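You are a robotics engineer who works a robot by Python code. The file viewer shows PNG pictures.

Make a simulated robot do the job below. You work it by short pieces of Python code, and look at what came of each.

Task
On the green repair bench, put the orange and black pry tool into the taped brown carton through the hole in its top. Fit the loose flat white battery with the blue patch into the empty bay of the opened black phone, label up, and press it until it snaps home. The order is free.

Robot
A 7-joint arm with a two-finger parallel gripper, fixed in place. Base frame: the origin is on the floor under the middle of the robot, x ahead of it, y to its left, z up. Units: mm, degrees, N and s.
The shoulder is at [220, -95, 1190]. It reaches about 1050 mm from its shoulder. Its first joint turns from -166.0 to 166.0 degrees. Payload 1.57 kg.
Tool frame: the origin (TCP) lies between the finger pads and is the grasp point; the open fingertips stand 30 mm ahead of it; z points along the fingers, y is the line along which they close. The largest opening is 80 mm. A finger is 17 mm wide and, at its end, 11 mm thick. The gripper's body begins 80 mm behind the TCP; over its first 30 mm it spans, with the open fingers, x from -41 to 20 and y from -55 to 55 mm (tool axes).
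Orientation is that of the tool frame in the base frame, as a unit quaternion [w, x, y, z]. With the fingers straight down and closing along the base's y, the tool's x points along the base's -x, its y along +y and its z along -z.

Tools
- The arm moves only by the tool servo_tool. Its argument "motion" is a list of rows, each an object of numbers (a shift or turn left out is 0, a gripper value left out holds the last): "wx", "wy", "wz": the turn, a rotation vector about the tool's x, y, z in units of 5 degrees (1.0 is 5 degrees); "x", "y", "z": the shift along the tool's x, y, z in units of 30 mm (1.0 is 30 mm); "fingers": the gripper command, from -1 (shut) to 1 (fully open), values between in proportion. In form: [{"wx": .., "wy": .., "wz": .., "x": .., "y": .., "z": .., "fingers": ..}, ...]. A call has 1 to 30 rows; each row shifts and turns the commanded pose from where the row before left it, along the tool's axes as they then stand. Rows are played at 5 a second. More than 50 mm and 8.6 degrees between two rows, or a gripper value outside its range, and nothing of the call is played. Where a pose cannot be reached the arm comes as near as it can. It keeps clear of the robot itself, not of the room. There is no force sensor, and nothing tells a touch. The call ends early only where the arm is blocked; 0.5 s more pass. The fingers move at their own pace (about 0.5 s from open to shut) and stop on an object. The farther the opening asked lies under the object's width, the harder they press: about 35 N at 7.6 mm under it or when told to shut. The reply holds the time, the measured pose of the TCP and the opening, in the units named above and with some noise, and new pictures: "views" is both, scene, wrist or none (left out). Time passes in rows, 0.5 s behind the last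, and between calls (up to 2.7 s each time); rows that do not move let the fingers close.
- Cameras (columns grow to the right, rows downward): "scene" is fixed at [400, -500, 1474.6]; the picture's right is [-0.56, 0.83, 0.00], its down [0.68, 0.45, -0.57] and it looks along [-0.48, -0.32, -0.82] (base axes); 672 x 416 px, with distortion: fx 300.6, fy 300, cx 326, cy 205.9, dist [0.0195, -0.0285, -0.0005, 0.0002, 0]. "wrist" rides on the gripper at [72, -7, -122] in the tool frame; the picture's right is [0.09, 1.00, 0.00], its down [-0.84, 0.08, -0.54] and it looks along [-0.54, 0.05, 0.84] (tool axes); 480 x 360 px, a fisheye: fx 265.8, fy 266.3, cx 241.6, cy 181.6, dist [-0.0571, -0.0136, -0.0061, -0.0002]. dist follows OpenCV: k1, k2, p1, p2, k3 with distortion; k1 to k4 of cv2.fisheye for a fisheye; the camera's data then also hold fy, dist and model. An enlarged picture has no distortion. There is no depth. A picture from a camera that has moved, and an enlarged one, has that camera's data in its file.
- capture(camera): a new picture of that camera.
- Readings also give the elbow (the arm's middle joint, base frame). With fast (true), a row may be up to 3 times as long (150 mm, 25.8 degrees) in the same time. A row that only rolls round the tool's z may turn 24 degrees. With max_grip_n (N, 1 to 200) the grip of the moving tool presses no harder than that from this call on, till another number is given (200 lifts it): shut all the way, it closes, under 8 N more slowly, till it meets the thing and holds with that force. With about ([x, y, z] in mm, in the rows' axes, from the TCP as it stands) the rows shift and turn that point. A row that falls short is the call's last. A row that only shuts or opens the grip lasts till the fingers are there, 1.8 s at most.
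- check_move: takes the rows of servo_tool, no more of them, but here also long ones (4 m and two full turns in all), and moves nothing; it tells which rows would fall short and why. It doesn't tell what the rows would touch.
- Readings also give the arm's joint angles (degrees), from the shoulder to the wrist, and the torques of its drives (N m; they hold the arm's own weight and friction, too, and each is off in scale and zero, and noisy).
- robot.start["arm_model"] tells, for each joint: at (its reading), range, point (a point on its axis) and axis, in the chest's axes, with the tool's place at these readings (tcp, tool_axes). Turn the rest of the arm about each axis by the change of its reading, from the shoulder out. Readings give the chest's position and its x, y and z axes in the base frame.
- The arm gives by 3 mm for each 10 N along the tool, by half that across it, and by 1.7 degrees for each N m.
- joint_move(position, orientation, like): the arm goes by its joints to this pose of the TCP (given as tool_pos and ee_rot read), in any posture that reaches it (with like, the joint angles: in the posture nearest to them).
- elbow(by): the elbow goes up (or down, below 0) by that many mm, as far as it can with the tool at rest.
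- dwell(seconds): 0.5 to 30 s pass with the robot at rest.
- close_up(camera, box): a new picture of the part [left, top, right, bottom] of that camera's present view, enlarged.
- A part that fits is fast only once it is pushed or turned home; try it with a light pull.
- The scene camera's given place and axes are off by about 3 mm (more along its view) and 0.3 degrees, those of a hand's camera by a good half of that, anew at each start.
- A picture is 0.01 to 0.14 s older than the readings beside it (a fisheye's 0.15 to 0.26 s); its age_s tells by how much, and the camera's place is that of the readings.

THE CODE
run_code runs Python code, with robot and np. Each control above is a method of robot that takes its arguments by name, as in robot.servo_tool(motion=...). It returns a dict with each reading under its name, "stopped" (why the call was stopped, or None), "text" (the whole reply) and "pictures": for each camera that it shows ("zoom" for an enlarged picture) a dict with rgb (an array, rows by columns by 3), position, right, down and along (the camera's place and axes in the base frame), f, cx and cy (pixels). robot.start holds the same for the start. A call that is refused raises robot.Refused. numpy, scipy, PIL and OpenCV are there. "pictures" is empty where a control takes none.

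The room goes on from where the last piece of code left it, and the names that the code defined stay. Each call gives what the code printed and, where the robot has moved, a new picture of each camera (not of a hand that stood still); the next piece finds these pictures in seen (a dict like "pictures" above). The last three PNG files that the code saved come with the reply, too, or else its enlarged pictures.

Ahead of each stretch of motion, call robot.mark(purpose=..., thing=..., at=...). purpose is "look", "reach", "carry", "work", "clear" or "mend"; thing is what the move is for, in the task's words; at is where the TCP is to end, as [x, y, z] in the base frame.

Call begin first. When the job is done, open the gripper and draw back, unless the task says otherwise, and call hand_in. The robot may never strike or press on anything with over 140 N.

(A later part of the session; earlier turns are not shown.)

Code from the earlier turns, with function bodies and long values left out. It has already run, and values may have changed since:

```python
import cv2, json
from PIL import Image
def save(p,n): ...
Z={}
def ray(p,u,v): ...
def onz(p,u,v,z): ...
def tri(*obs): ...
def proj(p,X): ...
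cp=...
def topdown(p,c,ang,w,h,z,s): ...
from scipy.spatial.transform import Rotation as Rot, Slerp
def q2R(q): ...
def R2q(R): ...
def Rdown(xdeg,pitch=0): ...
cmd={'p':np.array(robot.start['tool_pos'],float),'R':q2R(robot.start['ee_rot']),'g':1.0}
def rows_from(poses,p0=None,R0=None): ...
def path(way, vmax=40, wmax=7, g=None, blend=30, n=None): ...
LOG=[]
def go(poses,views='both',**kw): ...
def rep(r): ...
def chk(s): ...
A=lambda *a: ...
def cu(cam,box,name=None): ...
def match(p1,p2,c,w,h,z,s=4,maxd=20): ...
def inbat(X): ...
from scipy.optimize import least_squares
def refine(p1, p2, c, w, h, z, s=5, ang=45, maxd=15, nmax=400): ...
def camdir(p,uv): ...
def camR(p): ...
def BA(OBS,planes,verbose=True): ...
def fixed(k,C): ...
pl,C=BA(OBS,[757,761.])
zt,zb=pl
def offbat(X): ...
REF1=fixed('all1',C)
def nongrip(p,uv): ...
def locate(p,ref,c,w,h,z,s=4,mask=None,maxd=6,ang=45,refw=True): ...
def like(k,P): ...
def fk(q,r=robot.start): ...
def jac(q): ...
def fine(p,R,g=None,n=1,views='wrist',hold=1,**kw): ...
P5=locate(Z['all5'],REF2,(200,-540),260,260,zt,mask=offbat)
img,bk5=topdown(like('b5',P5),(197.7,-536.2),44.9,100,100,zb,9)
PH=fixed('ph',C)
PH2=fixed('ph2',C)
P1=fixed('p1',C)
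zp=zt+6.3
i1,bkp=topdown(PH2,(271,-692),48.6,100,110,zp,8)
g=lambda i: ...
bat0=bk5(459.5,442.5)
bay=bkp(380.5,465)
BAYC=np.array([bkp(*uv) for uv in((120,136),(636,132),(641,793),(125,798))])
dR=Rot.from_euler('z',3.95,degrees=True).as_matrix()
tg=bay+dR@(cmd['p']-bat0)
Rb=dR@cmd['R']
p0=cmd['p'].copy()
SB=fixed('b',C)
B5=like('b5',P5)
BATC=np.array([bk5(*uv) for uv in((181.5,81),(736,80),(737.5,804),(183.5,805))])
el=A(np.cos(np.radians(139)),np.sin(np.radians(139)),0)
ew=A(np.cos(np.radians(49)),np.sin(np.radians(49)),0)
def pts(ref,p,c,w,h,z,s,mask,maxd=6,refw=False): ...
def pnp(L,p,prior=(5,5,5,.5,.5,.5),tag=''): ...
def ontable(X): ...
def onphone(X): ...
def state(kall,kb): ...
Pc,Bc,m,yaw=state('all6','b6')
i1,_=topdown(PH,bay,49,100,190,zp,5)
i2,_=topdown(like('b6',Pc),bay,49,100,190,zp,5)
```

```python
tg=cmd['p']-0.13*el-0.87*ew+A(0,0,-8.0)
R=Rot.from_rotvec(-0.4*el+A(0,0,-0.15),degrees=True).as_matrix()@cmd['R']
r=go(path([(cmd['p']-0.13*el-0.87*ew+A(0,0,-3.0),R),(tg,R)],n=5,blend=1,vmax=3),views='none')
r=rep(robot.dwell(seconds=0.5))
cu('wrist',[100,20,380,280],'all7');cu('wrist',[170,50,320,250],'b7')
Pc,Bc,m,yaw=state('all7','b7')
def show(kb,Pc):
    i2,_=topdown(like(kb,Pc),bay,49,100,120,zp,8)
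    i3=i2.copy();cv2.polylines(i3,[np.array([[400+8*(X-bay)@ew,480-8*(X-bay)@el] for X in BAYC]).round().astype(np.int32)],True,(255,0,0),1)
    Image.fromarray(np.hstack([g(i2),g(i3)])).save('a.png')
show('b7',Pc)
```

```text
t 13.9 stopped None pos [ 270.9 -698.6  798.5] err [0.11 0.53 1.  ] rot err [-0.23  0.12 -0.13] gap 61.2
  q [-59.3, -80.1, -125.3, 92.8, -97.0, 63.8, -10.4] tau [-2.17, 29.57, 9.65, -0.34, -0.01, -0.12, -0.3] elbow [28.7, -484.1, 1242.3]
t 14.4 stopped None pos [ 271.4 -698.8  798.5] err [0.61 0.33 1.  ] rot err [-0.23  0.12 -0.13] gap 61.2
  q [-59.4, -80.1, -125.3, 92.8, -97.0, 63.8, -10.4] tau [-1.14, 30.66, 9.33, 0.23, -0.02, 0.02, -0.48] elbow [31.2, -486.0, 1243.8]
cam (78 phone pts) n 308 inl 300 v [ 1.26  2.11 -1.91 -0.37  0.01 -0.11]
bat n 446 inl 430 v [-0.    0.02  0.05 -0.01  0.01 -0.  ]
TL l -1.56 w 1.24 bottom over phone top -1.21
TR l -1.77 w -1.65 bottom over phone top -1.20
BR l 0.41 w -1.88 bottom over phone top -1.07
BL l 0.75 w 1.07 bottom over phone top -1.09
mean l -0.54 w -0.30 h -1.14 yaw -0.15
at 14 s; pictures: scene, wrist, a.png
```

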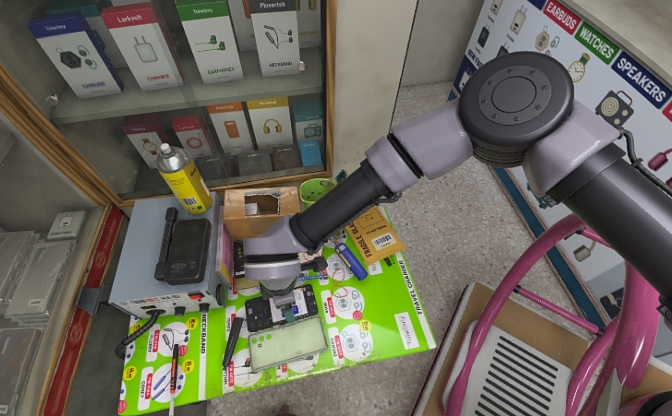

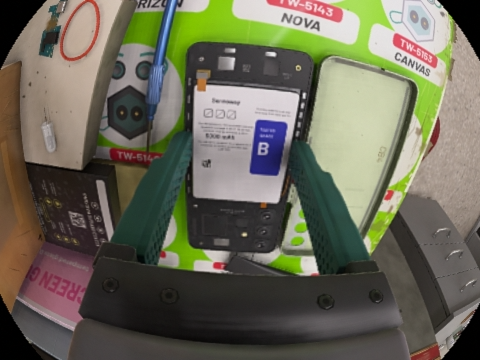

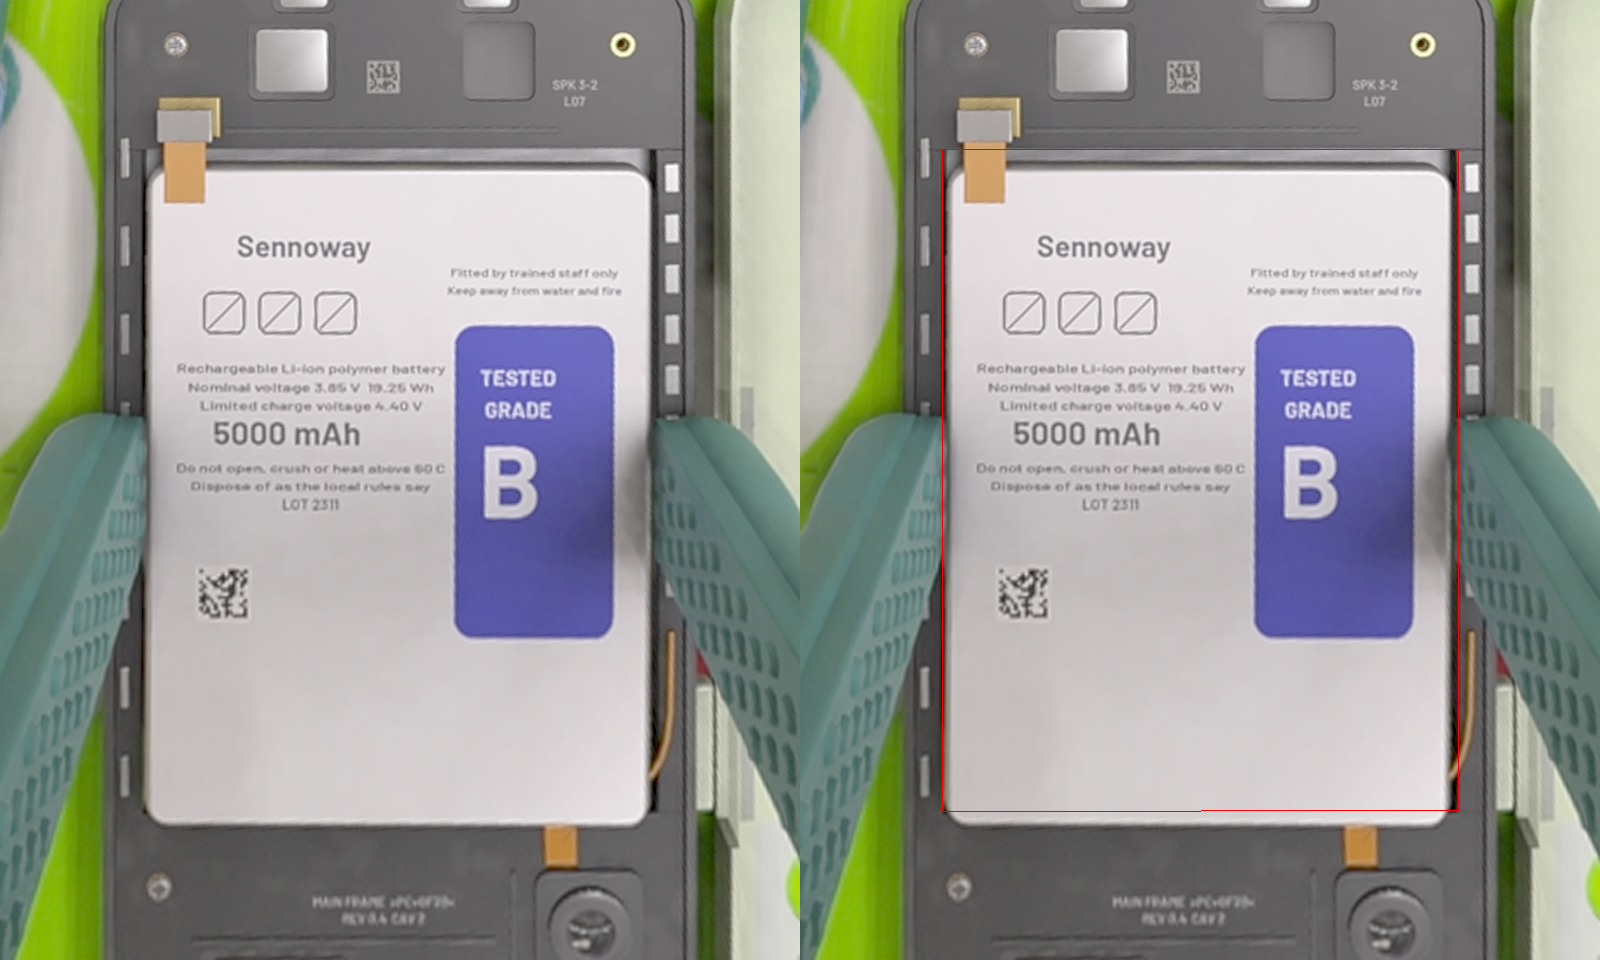

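```python
robot.mark(purpose='clear',thing='white battery',at=[float(cmd['p'][0]),float(cmd['p'][1]),808.])
r=rep(robot.servo_tool(motion=[{'fingers':0.64}],views='none'))
p0=cmd['p'].copy()
ps=[(p0+A(0,0,3),cmd['R'],0.64),(p0+A(0,0,8),cmd['R'],0.64),(p0+A(0,0,11),cmd['R'],0.64),(p0+A(0,0,12),cmd['R'],-0.4)]
r=go(ps,views='none')
r=rep(robot.dwell(seconds=0.8))
cu('wrist',[100,20,380,280],'all8');cu('wrist',[170,50,320,250],'b8')
def state2(kall,kb,guess=None):
    L=pts(SB,Z[kall],bay,260,330,zt,4,ontable)+pts(REF1,Z[kall],bay,260,330,zt,4,ontable,refw=True)
    Lp=pts(PH,Z[kb],bay,100,220,zp,6,onphone)+pts(PH2,Z[kb],bay,100,220,zp,6,onphone)
    Pc=pnp(L+Lp*3,Z[kall],tag='cam (%d phone pts)'%len(Lp))
    # virtual camera: where the camera would stand if the battery were still on the bench
    Rz=Rot.from_euler('z',-3.95,degrees=True).as_matrix();b=bay.copy();b[2]=zp+0.5
    q=dict(Z[kb]);Rq=Rz@camR(Pc);q.update(position=bat0+Rz@(Pc['position']-b),right=Rq[:,0],down=Rq[:,1],along=Rq[:,2])
    Lb=pts(B5,q,bat0,90,100,zb,7,lambda X:abs((X-bat0)@A(.707,.707,0))<30 and abs((X-bat0)@A(-.707,.707,0))<39)
    Pb=pnp(Lb,q,prior=(5,5,5,3,3,3),tag='bat')
    T=lambda X:(X-Pb['position'])@camR(Pb)@camR(Pc).T+Pc['position']
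    Bc=T(BATC);d=Bc-BAYC
    for n,x in zip(('TL','TR','BR','BL'),d): print(n,'l %.2f w %.2f top over phone top %.2f'%(x@el,x@ew,x[2]))
    print('tips over phone top',Pc['position'][2]-150.9-zp)
    return Pc,Bc
Pc,Bc=state2('all8','b8');show('b8',Pc)
```

```text
t 15.2 stopped None pos [ 271.  -698.8  798.7] err [0.21 0.33 1.2 ] rot err [-0.23  0.12 -0.13] gap 65.4
  q [-59.4, -80.1, -125.3, 92.8, -97.0, 63.9, -10.5] tau [-1.59, 29.59, 9.01, 0.77, -0.11, 0.05, -0.45] elbow [31.2, -486.0, 1243.8]
t 17.1 stopped None pos [ 271.4 -697.   810.3] err [0.61 2.13 0.8 ] rot err [ 0.02  0.14 -0.02] gap 45.7
  q [-59.1, -79.0, -124.8, 93.4, -96.2, 64.7, -11.0] tau [-1.87, 30.28, 9.15, 0.28, 0.04, 0.11, -0.36] elbow [27.1, -482.5, 1251.6]
t 18.0 stopped None pos [ 271.1 -697.4  810.1] err [0.31 1.73 0.6 ] rot err [-0.27  0.01 -0.02] gap 29.4
  q [-59.0, -79.0, -124.8, 93.5, -96.3, 64.4, -10.8] tau [-1.45, 29.45, 9.73, 0.3, -0.16, -0.02, -0.36] elbow [24.5, -482.4, 1253.5]
cam (87 phone pts) n 356 inl 329 v [ 1.45  0.53 -0.94 -0.01  0.16  0.03]
bat n 290 inl 280 v [-0.13 -0.05  0.57  0.09  0.2  -0.01]
TL l -1.41 w 1.11 top over phone top 0.05
TR l -1.64 w -1.78 top over phone top -0.11
BR l 0.54 w -2.04 top over phone top 0.03
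BL l 0.90 w 0.91 top over phone top 0.19
tips over phone top 13.99297340053829
at 18 s; pictures: scene, wrist, a.png
```

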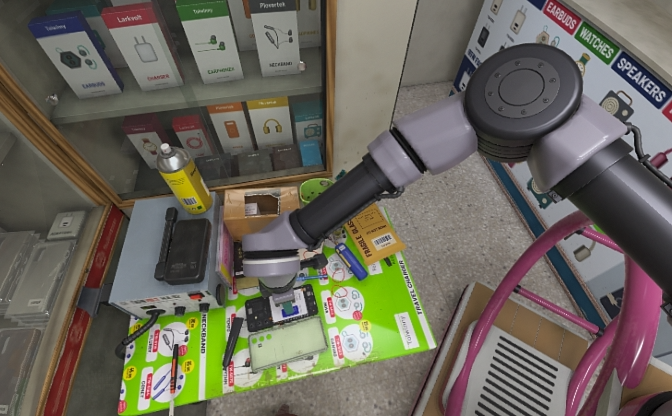

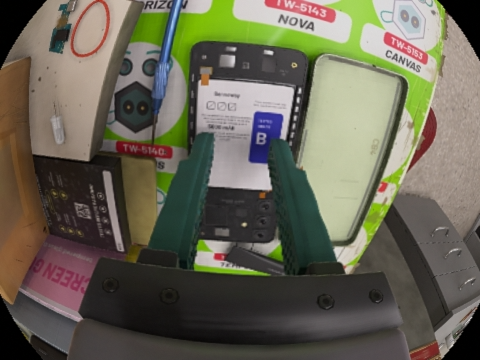

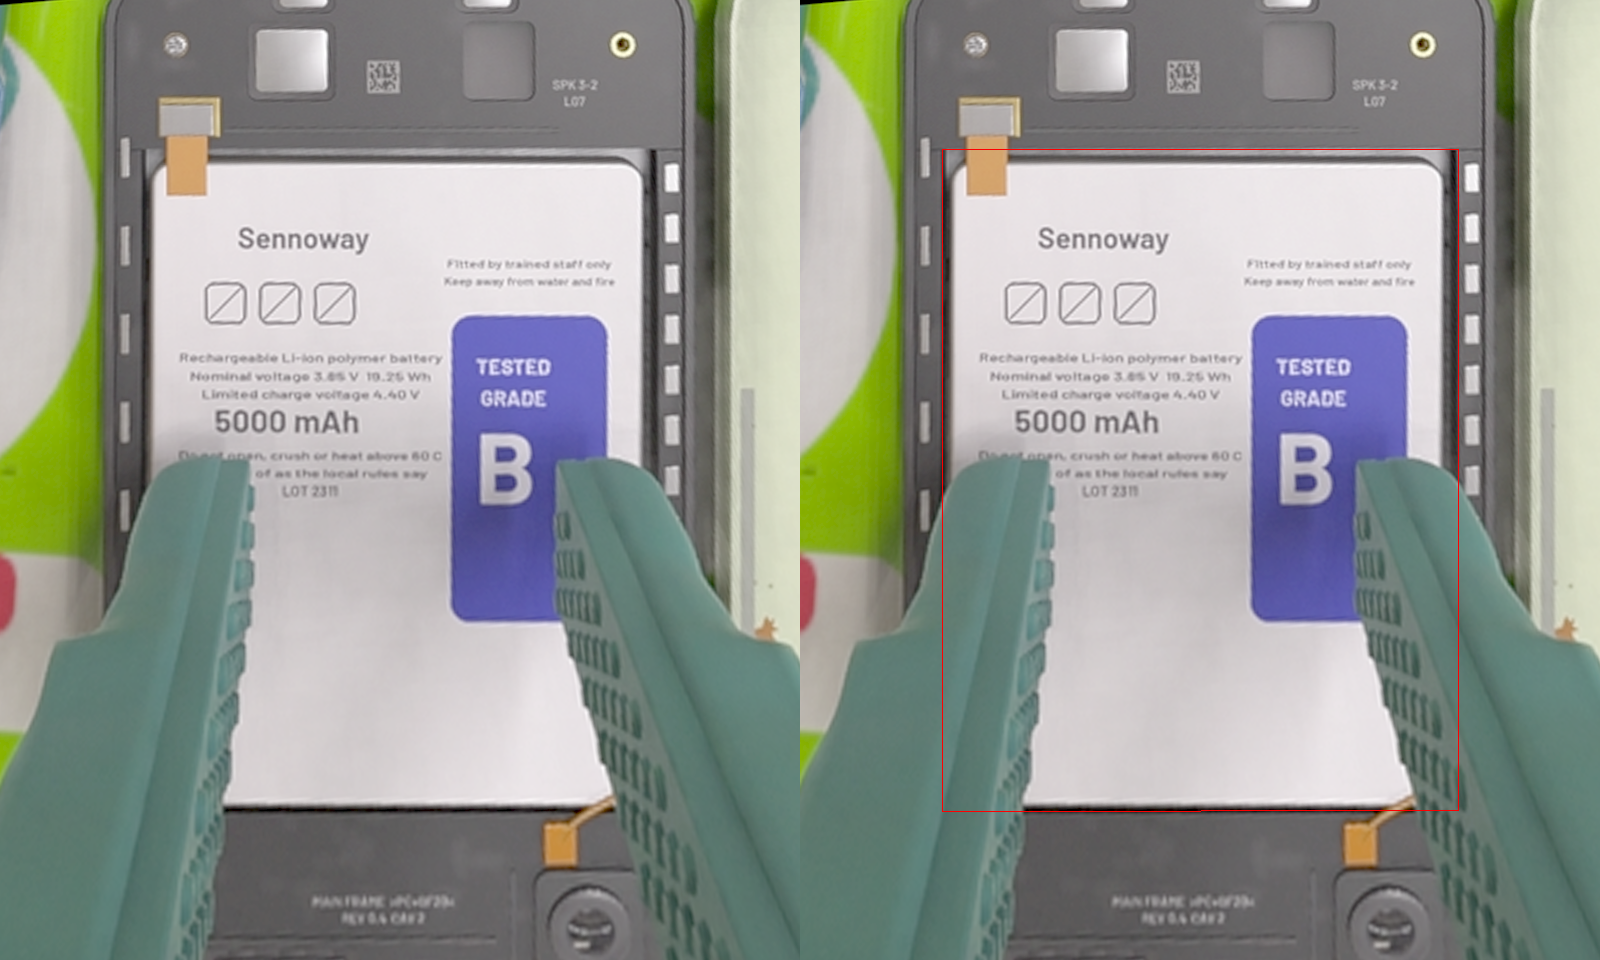

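```python
p0=cmd['p'].copy();tau0=np.array(LOG[-1]['joint torques'])
robot.mark(purpose='work',thing='white battery',at=[float(p0[0]),float(p0[1]),795.])
ps=[(A(p0[0],p0[1]-0.5,z),cmd['R'],-0.4) for z in (805,800,796.5,794,792,790,788.5,787)]
r=go(ps,views='none')
r=rep(robot.dwell(seconds=0.5))
def force(r,tau0):
    J=jac(r['joint angles']);d=np.array(r['joint torques'])-tau0
    return -np.linalg.lstsq(J.T[:5],d[:5],rcond=None)[0], -(J[2]@d)/(J[2]@J[2])
print('force',force(r,tau0))
cu('wrist',[100,20,380,280],'all9');cu('wrist',[170,50,320,250],'b9')
Pc,Bc=state2('all9','b9');show('b9',Pc)
```

```text
t 19.9 stopped None pos [ 271.6 -697.1  798. ] err [ 0.81  2.53 11.  ] rot err [-0.15  0.33 -0.02] gap 23.9
  q [-59.9, -80.2, -125.7, 92.2, -96.8, 64.0, -10.6] tau [-2.97, 20.69, 3.6, 1.22, -0.26, -0.96, -0.47] elbow [30.1, -486.3, 1241.0]
t 20.4 stopped None pos [ 271.7 -697.2  798. ] err [ 0.91  2.43 11.  ] rot err [-0.15  0.33 -0.02] gap 23.9
  q [-59.9, -80.2, -125.7, 92.1, -96.8, 64.0, -10.7] tau [-3.07, 20.66, 4.12, 0.66, -0.34, -1.1, -0.4] elbow [31.1, -485.9, 1240.2]
force (array([-2.28,  3.95, 20.12]), np.float64(17.067610196887212))
cam (78 phone pts) n 321 inl 297 v [-0.6   2.44 -1.57 -0.77  0.2   0.14]
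bat n 313 inl 295 v [ 1.07 -0.47  1.4   0.48 -0.06 -0.24]
TL l -1.17 w 1.57 top over phone top -0.73
TR l -1.45 w -1.32 top over phone top -0.49
BR l 0.74 w -1.65 top over phone top 0.16
BL l 1.14 w 1.30 top over phone top -0.08
tips over phone top -0.831472417967916
at 20 s; pictures: scene, wrist, a.png
```

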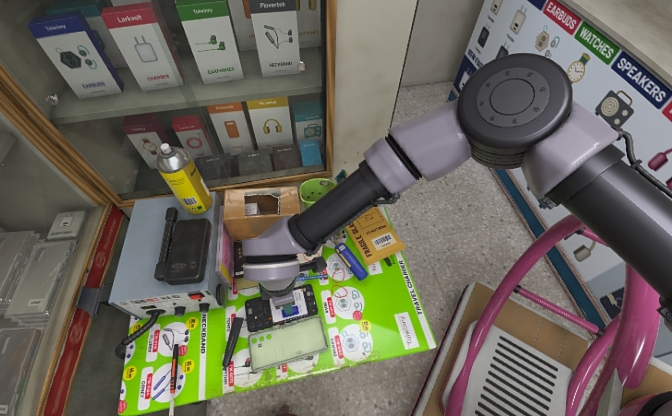

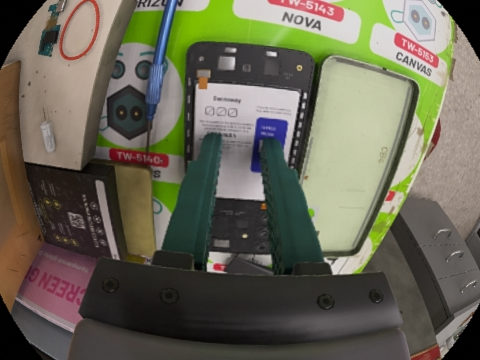

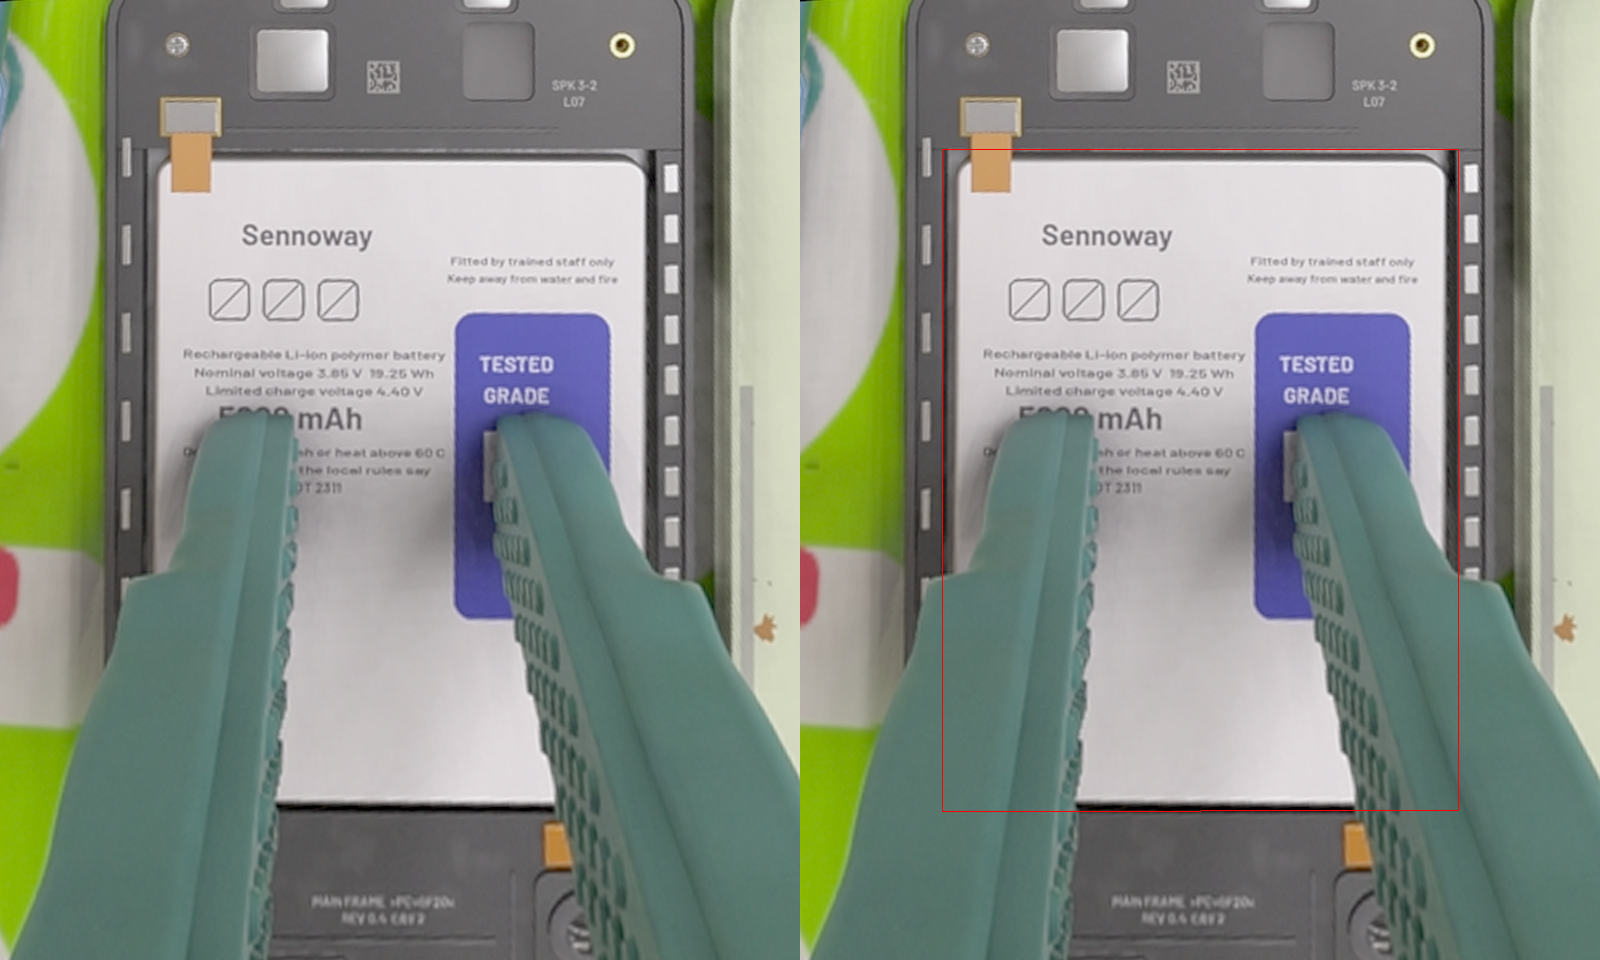

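```python
ps=[(A(cmd['p'][0],cmd['p'][1],z),cmd['R'],-0.4) for z in (785.5,784,782.5)]
r=go(ps,views='none')
r=rep(robot.dwell(seconds=0.6))
print('force',force(r,tau0))
cu('wrist',[100,20,380,280],'all10');cu('wrist',[170,50,320,250],'b10')
Pc,Bc=state2('all10','b10');show('b10',Pc)
```

```text
t 21.0 stopped None pos [ 271.7 -697.3  797.9] err [ 0.91  2.33 15.4 ] rot err [-0.15  0.33 -0.02] gap 23.9
  q [-59.9, -80.3, -125.7, 92.0, -96.8, 64.0, -10.8] tau [-4.43, 16.05, 1.18, 0.23, -0.63, -1.53, -0.29] elbow [31.1, -485.9, 1240.2]
t 21.6 stopped None pos [ 271.7 -697.4  797.9] err [ 0.91  2.23 15.4 ] rot err [-0.19  0.22 -0.02] gap 23.9
  q [-59.9, -80.3, -125.7, 92.0, -96.7, 64.0, -10.8] tau [-1.12, 15.46, -0.74, 0.16, -0.82, -1.07, -0.42] elbow [31.1, -485.9, 1240.2]
force (array([ 0.42,  5.72, 32.55]), np.float64(28.43966625521349))
cam (90 phone pts) n 343 inl 315 v [-1.45  2.76 -2.22 -1.03  0.34  0.27]
bat n 284 inl 275 v [ 2.04 -0.52  2.21  0.81 -0.26 -0.38]
TL l -1.25 w 1.61 top over phone top -1.47
TR l -1.54 w -1.28 top over phone top -0.93
BR l 0.65 w -1.63 top over phone top 0.15
BL l 1.06 w 1.31 top over phone top -0.38
tips over phone top -1.685279805012783
at 22 s; pictures: scene, wrist, a.png
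```

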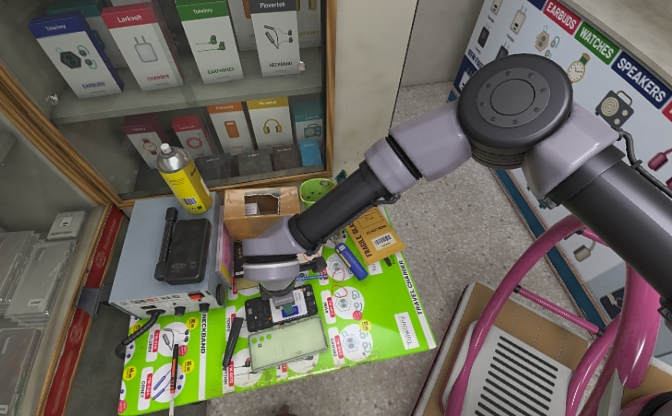

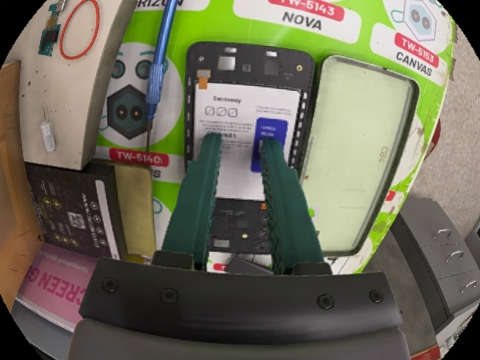

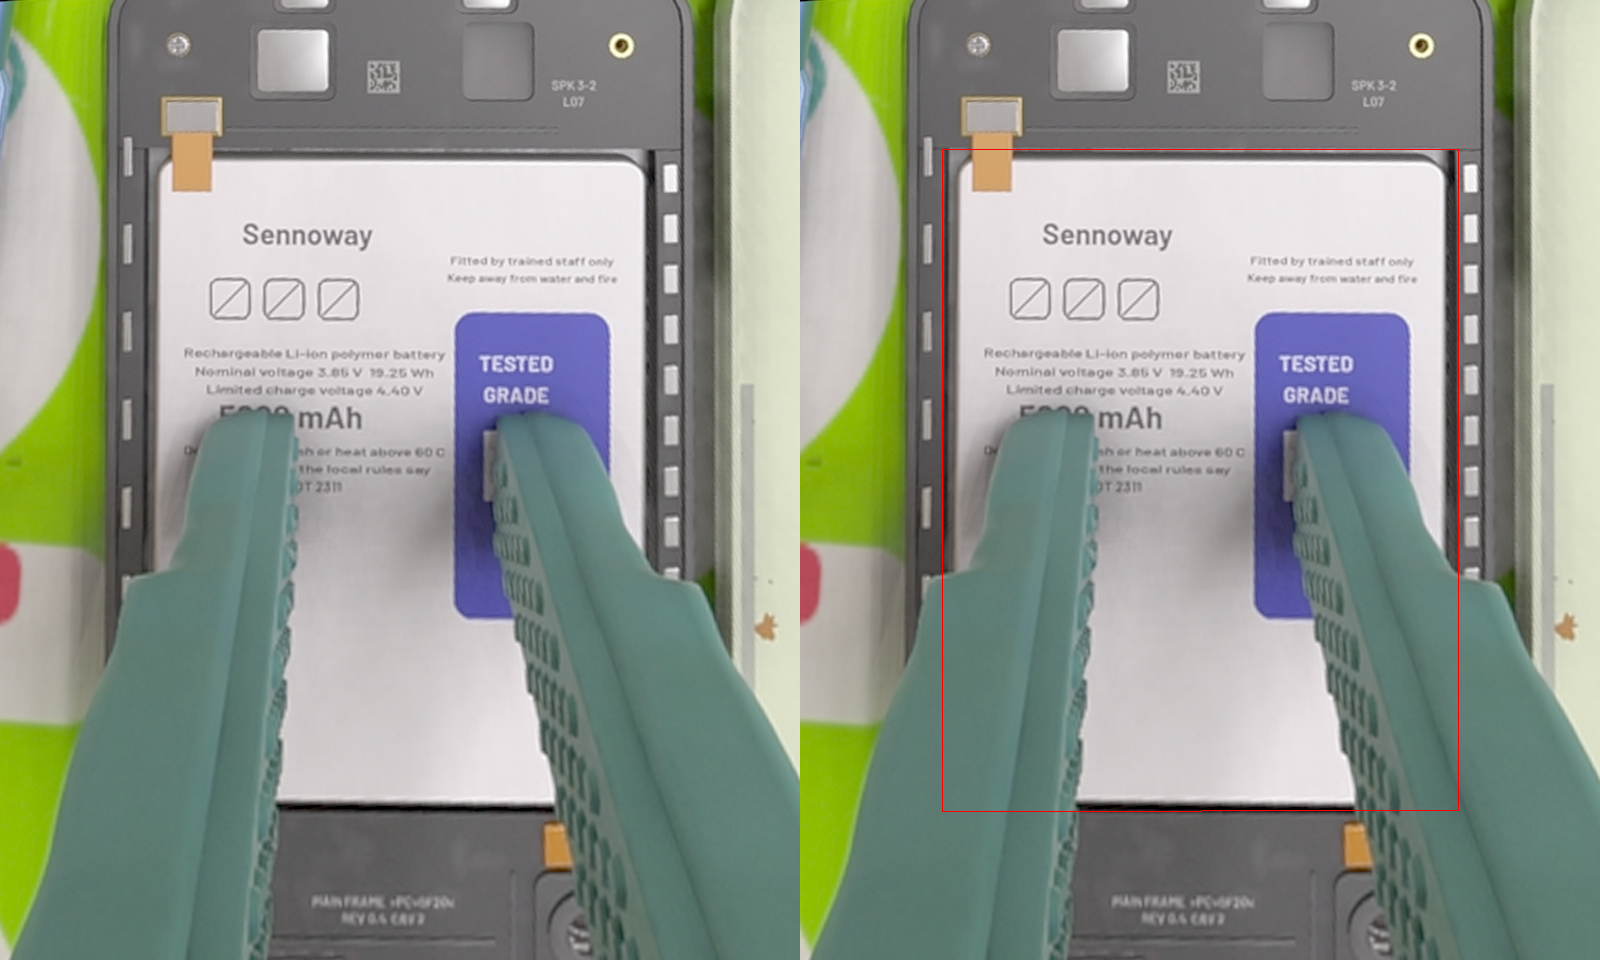

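```python
CC=fixed('c',C);WC=fixed('wc',C);HH=fixed('h',C)
for k,(a,b) in cp.items(): print(k,tri((CC,*a),(WC,*b)))
M=refine(HH,WC,(150,-880),120,120,866,s=5,ang=127.7,maxd=25)
T=[tri((HH,*a),(WC,*b)) for a,b in M];print([ (t[0].round(1).tolist(),t[1][0]) for t in T if t[1][0]<1.5])
i1,bkc=topdown(HH,(134,-870),127.7,220,130,888,4);i2,_=topdown(WC,(134,-870),127.7,220,130,888,4)
Image.fromarray(np.vstack([g(i1),g(i2)])).save('a.png')
Image.fromarray(g(cv2.resize(WC['rgb'][110:320,120:360],None,fx=4,fy=4,interpolation=cv2.INTER_CUBIC))).save('b.png')
```

```text
c_backL (array([ 155.53, -969.9 ,  884.61]), [0.31, 0.31])
c_frontL (array([ 219.7 , -909.97,  887.33]), [1.26, 1.26])
h_backL (array([ 142.2 , -917.28,  885.48]), [0.26, 0.26])
h_frontL (array([ 187.58, -871.9 ,  887.41]), [0.45, 0.45])
h_frontR (array([ 139.41, -808.6 ,  888.69]), [0.19, 0.19])
tape_BL (array([ 134.23, -921.76,  886.23]), [0.03, 0.03])
tape_BR (array([  77.11, -856.15,  887.41]), [0.39, 0.39])
c_frontR (array([ 109.41, -767.91,  884.54]), [0.65, 0.65])
[([167.1, -895.6, 859.5], 0.11), ([160.4, -897.3, 866.5], 1.01), ([168.8, -893.9, 859.7], 0.06), ([156.4, -903.2, 859.9], 0.19), ([160.6, -899.0, 859.6], 0.06), ([154.3, -903.0, 859.7], 0.07), ([152.4, -903.1, 859.5], 0.07), ([146.9, -903.4, 859.5], 0.15), ([147.8, -897.9, 859.6], 0.14), ([148.6, -896.0, 859.7], 0.14), ([153.5, -890.4, 859.6], 0.05), ([158.7, -884.5, 859.8], 0.14), ([152.3, -889.3, 859.4], 0.03), ([149.6, -867.2, 881.5], 0.54)]
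at 22 s; pictures: a.png, b.png
```

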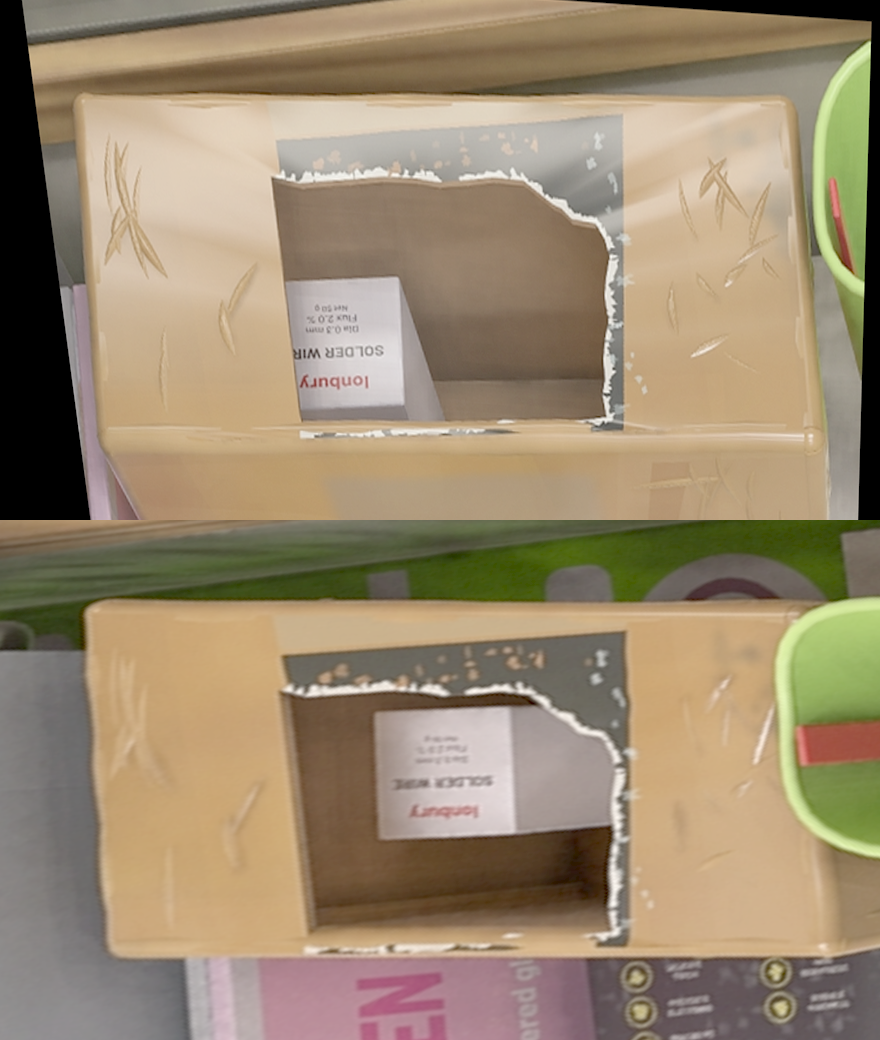

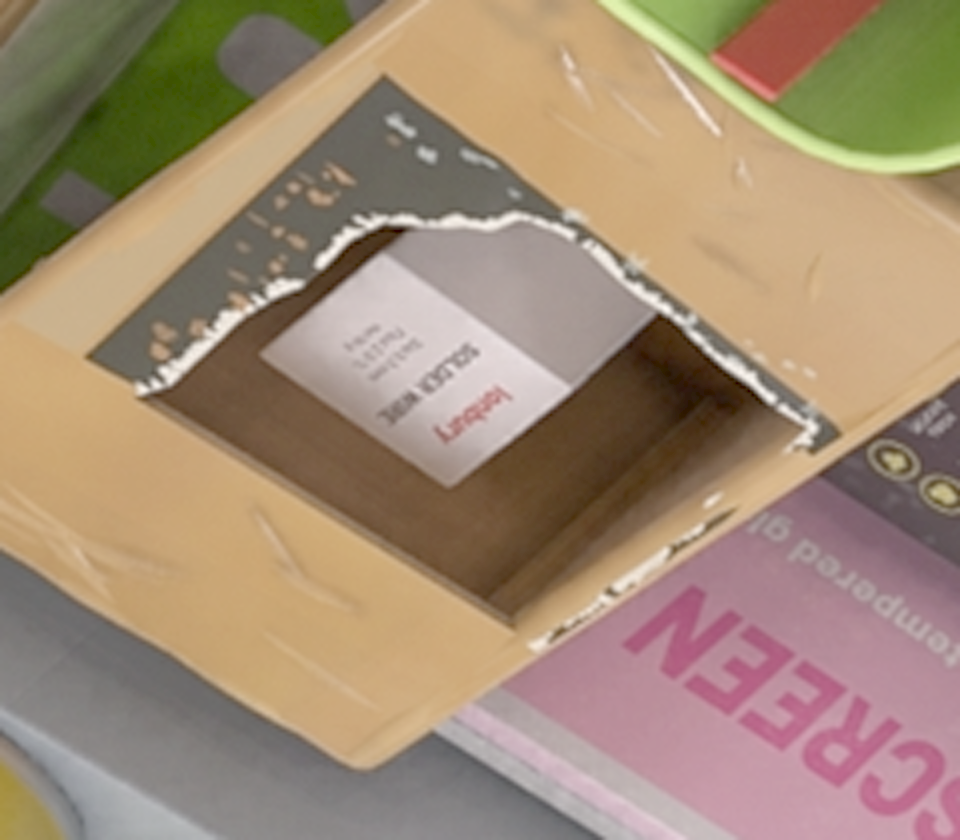

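```python
cu_=A(np.cos(np.radians(127.7)),np.sin(np.radians(127.7)),0);cv_=A(np.cos(np.radians(37.7)),np.sin(np.radians(37.7)),0);cO=A(134,-870,0)
toC=lambda X:A((X-cO)@cu_,(X-cO)@cv_,X[2]);frC=lambda u,v,z:cO+u*cu_+v*cv_+A(0,0,z)
def rr(p,uv,z): return toC(onz(p,*proj(p,bkc(*uv))[0],z))
print('solder top scene',rr(HH,(400,277),859.6),rr(HH,(405,404),859.6))
print('solder top wrist',[rr(WC,(u,v-520),859.6) for u,v in((375,712),(511,707),(515,833),(380,840))])
for z in (775,780,785,790): print(z,'floor back edge',rr(HH,(520,380),z),'front-left floor corner',rr(WC,(590,885-520),z))
print('bottom front corners');
for z in (770,775,780): print(z,toC(onz(CC,123,332,z)),toC(onz(CC,441,305,z)))
W3=fixed('w3',C);W2_=fixed('w2',C);ST=fixed('st',C)
print('cup rim',toC(tri((CC,441,128),(WC,309,136))[0]),'pipe top',tri((CC,633,38),(WC,376,101)),toC(tri((CC,633,38),(WC,376,101))[0]),'brush',toC(tri((CC,612,25),(WC,347,82))[0]))
TT=fixed('t',C)
for k,uv in dict(end=(347,46),collar=(326,293),bl=(318,415),l=(322,180),r=(351,180)).items(): print(k,onz(TT,*uv,zt+6))
```

```text
solder top scene [-16.73 -16.58 859.6 ] [-15.42  16.71 859.6 ]
solder top wrist [array([-52.41, -15.68, 859.6 ]), array([-16.18, -17.02, 859.6 ]), array([-15.11,  16.55, 859.6 ]), array([-51.07,  18.41, 859.6 ])]
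775 floor back edge [ -1.01 -47.91 775.  ] front-left floor corner [-92.36  42.75 775.  ]
780 floor back edge [ -0.08 -44.46 780.  ] front-left floor corner [-86.61  42.02 780.  ]
785 floor back edge [  0.85 -41.02 785.  ] front-left floor corner [-80.87  41.29 785.  ]
790 floor back edge [  1.78 -37.57 790.  ] front-left floor corner [-75.12  40.56 790.  ]
bottom front corners
770 [-90.01  41.24 770.  ] [ 92.14  36.01 770.  ]
775 [-88.46  44.03 775.  ] [ 92.4   38.83 775.  ]
780 [-86.9   46.83 780.  ] [ 92.67  41.66 780.  ]
cup rim [ 98.93  -2.52 894.8 ] pipe top (array([   8.67, -714.97,  952.21]), [0.0, 0.0]) [199.31  -4.36 952.21] brush [190.53 -18.59 946.11]
end [ 474.78 -846.36  765.27]
collar [ 541.15 -780.4   765.27]
bl [ 569.64 -750.82  765.27]
l [ 515.33 -813.94  765.27]
r [ 508.57 -803.86  765.27]
at 22 s; pictures: none, as the robot has not moved
```

```python
Rg=Rdown(224.8,28);gp=A(533,-788.6,zt+6)
pre=gp-Rg[:,2]*(24+85)
p0=cmd['p'].copy()
Rm=Slerp([0,1],Rot.from_matrix([cmd['R'],Rg]))(0.55).as_matrix()
print(chk([(p0+A(0,0,40),cmd['R'],None),(A(420,-735,880),Rm,None),(pre,Rg,None),(gp-Rg[:,2]*24,Rg,None)]))
robot.mark(purpose='clear',thing='white battery',at=[float(p0[0]),float(p0[1]),822.])
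r=go([(A(p0[0],p0[1],z),cmd['R'],-0.4) for z in (789,798,810,822)],views='none')
r=rep(robot.dwell(seconds=0.5))
cu('wrist',[100,20,380,280],'all11');cu('wrist',[170,40,320,240],'b11')
Pc,Bc=state2('all11','b11');show('b11',Pc)
```

```text
every row is in reach
t 22.8 stopped None pos [ 271.1 -697.7  823.2] err [0.31 1.93 1.2 ] rot err [ 0.13  0.1  -0.02] gap 24.1
  q [-59.0, -77.7, -124.4, 93.7, -95.0, 65.3, -11.7] tau [-1.89, 29.35, 9.36, -0.42, 0.02, 0.11, -0.34] elbow [31.4, -479.4, 1258.2]
t 23.3 stopped None pos [ 271.2 -697.6  822.8] err [0.41 2.03 0.8 ] rot err [ 0.13  0.1  -0.02] gap 24.1
  q [-59.1, -77.7, -124.4, 93.7, -95.0, 65.3, -11.7] tau [-1.04, 29.23, 9.07, 0.22, -0.03, 0.04, -0.47] elbow [31.4, -479.4, 1258.2]
cam (101 phone pts) n 414 inl 353 v [-1.87  1.31 -3.16 -1.28  0.51  0.34]
bat n 241 inl 229 v [ 2.74 -0.62  2.5   0.89 -0.31 -0.41]
TL l -1.26 w 1.61 top over phone top -1.72
TR l -1.55 w -1.28 top over phone top -1.12
BR l 0.64 w -1.64 top over phone top 0.07
BL l 1.06 w 1.31 top over phone top -0.53
tips over phone top 24.37178443467917
at 23 s; pictures: scene, wrist, a.png
```

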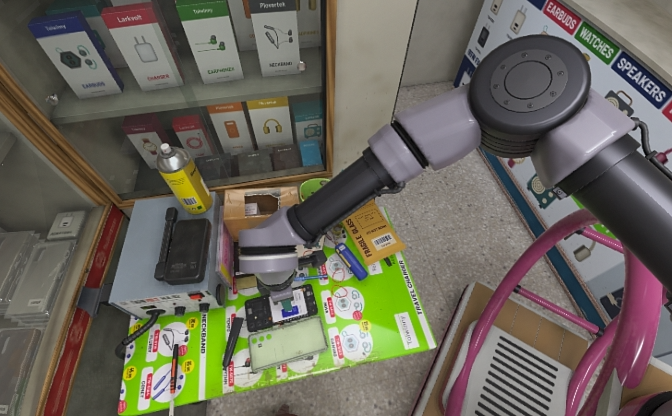

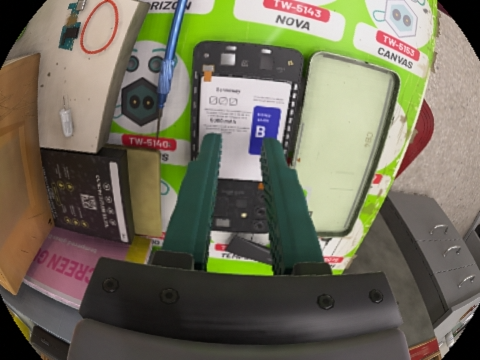

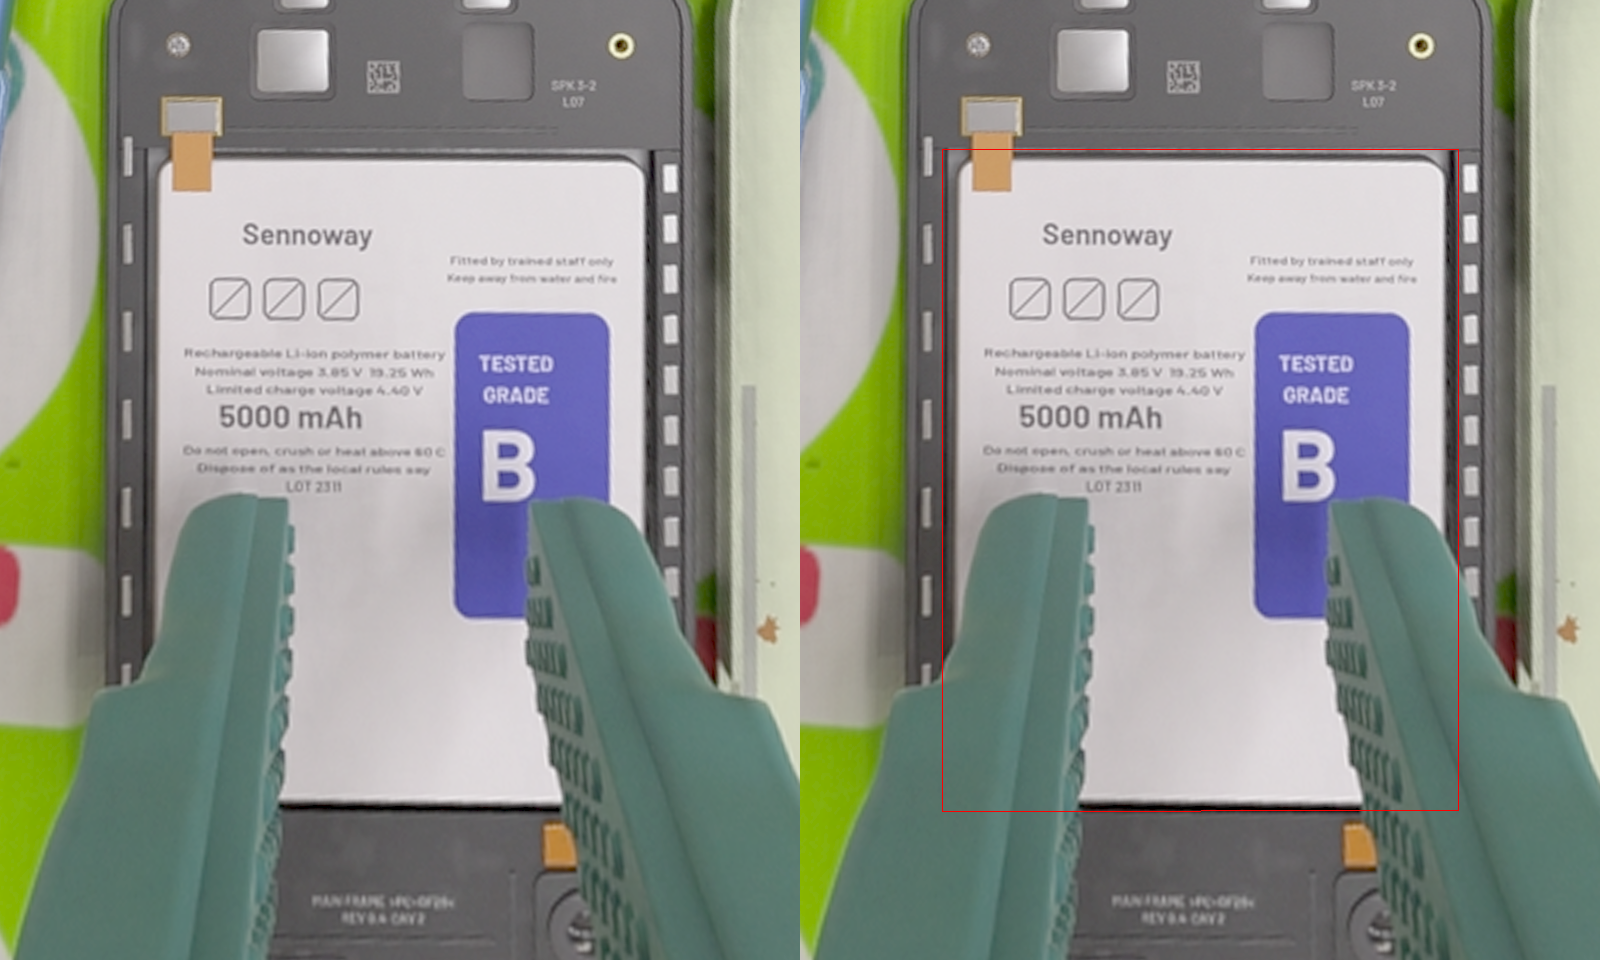

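```python
robot.mark(purpose='reach',thing='pry tool',at=[float(x) for x in gp-Rg[:,2]*24])
p0=cmd['p'].copy()
r=go(path([(p0+A(20,-4,40),Slerp([0,1],Rot.from_matrix([cmd['R'],Rg]))(0.1).as_matrix()),(A(430,-728,885),Rm),(pre,Rg)],vmax=36,wmax=7,g=-0.15),views='none',max_grip_n=20)
r=rep(robot.dwell(seconds=0.5))
cu('wrist',[100,0,380,280],'all12');cu('wrist',[160,30,330,270],'t12')
```

```text
t 26.8 stopped None pos [ 571.4 -751.1  862.1] err [2.09 1.44 0.59] rot err [ 0.08  0.32 -0.26] gap 34.1
  q [-105.7, -76.5, -138.0, 66.5, -103.9, 80.5, -79.7] tau [-1.23, 34.83, 5.92, -3.52, -0.45, -0.03, -0.37] elbow [362.7, -503.0, 1260.2]
t 27.3 stopped None pos [ 571.4 -750.9  862.2] err [2.09 1.64 0.69] rot err [-0.04  0.24 -0.38] gap 34.1
  q [-105.7, -76.5, -138.0, 66.6, -104.0, 80.4, -79.5] tau [-1.27, 35.18, 5.46, -3.05, -0.46, 0.07, -0.47] elbow [362.0, -500.2, 1259.8]
at 27 s; pictures: scene, wrist, 092_zoom.png, 093_zoom.png
```

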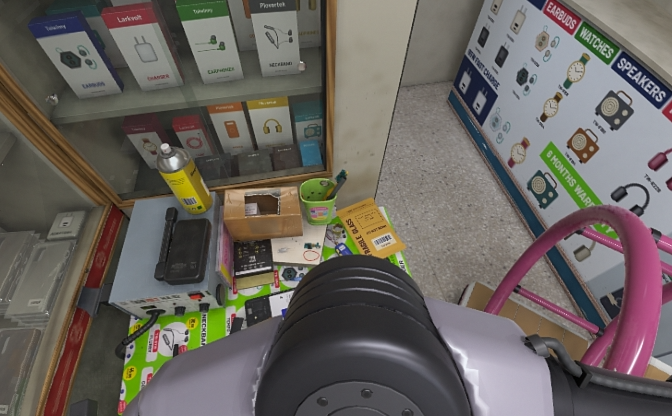

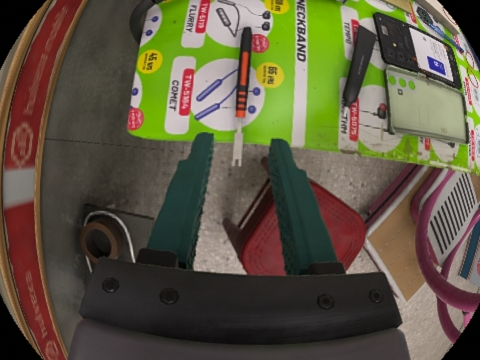

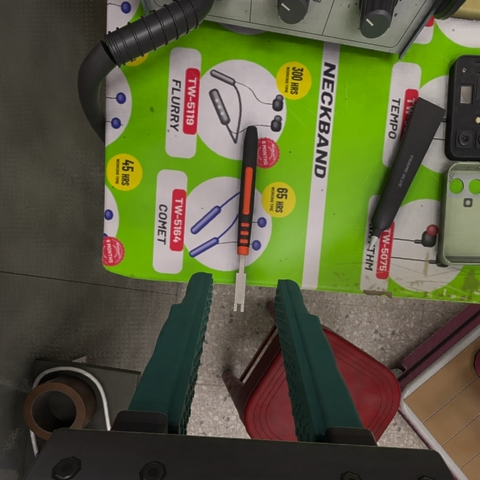

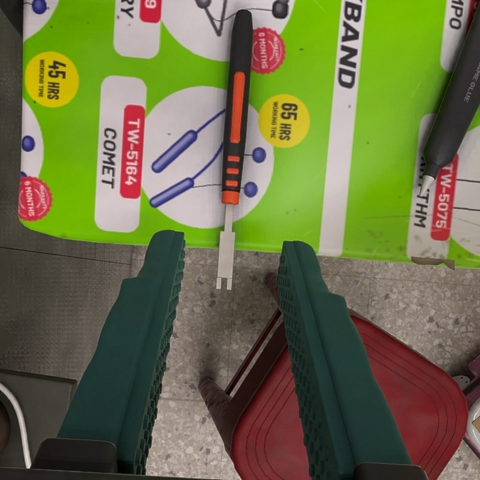

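```python
cu('wrist',[200,15,285,125],'t12b')
ed=A(np.cos(np.radians(44.8)),np.sin(np.radians(44.8)),0);en=A(-ed[1],ed[0],0)
def tmask(X):
    a,b=(X-gp)@ed,(X-gp)@en
    return abs(b)>12 and -125<a<15 and -85<b<75
L=pts(TT,Z['t12'],gp-ed*40,240,240,zt,4,tmask,maxd=10)+pts(TT,Z['all12'],gp-ed*40,240,240,zt,3,tmask,maxd=10)
P12=pnp(L,Z['t12'],tag='cam')
T12=like('t12',P12);T12b=like('t12b',P12)
i1,bkt=topdown(TT,gp-ed*8,134.8,50,170,zt+5,6);i2,_=topdown(T12,gp-ed*8,134.8,50,170,zt+5,6);i3,_=topdown(T12b,gp-ed*8,134.8,50,170,zt+5,6)
Image.fromarray(np.hstack([g(i1),g(i2),g(i3)])).save('a.png')
# camera in tool frame (from given data), finger outline
r=LOG[-1];Pt=np.array(r['tool_pos']);Rt=cmd['R']
CAMp=A(72,-7,-121.5);CAMR=np.array([[0.093,0.9957,-0.0015],[-0.8372,0.0774,-0.5414],[-0.5391,0.0516,0.8408]]).T
def intool(p):
    q=dict(p);q.update(position=CAMp,right=CAMR[:,0],down=CAMR[:,1],along=CAMR[:,2]);return q
for uv in((152,238),(138,276),(123,280),(96,335),(82,380),(58,437),(184,233),(320,262),(330,292),(345,298),(375,358),(410,460),(284,242)):
    o,d=ray(intool(Z['t12']),*uv);print(uv,o+d*(8.5-o[0])/d[0],o+d*(0-o[0])/d[0])
```

```text
cam n 453 inl 434 v [ 1.16  1.26  0.05 -0.29  0.12 -0.02]
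(152, 238) [  8.5  -28.19  22.08] [  0.   -31.03  41.3 ]
(138, 276) [  8.5  -28.18  -5.53] [  0.   -31.01  10.  ]
(123, 280) [  8.5  -31.87  -8.59] [  0.   -35.2    6.53]
(96, 335) [  8.5  -32.71 -35.6 ] [  0.   -36.15 -24.1 ]
(82, 380) [  8.5  -31.63 -51.3 ] [  0.   -34.92 -41.9 ]
(58, 437) [  8.5  -31.65 -66.4 ] [  0.   -34.94 -59.02]
(184, 233) [  8.5  -17.89  28.75] [  0.   -19.35  48.87]
(320, 262) [ 8.5  28.57 14.31] [ 0.   33.33 32.49]
(330, 292) [ 8.5  28.19 -5.76] [ 0.   32.9   9.73]
(345, 298) [ 8.5  32.08 -8.63] [ 0.   37.31  6.48]
(375, 358) [  8.5   33.35 -36.51] [  0.    38.75 -25.14]
(410, 460) [  8.5   31.63 -66.63] [  0.    36.8  -59.29]
(284, 242) [ 8.5  17.87 28.45] [ 0.   21.2  48.52]
at 27 s; pictures: a.png
```

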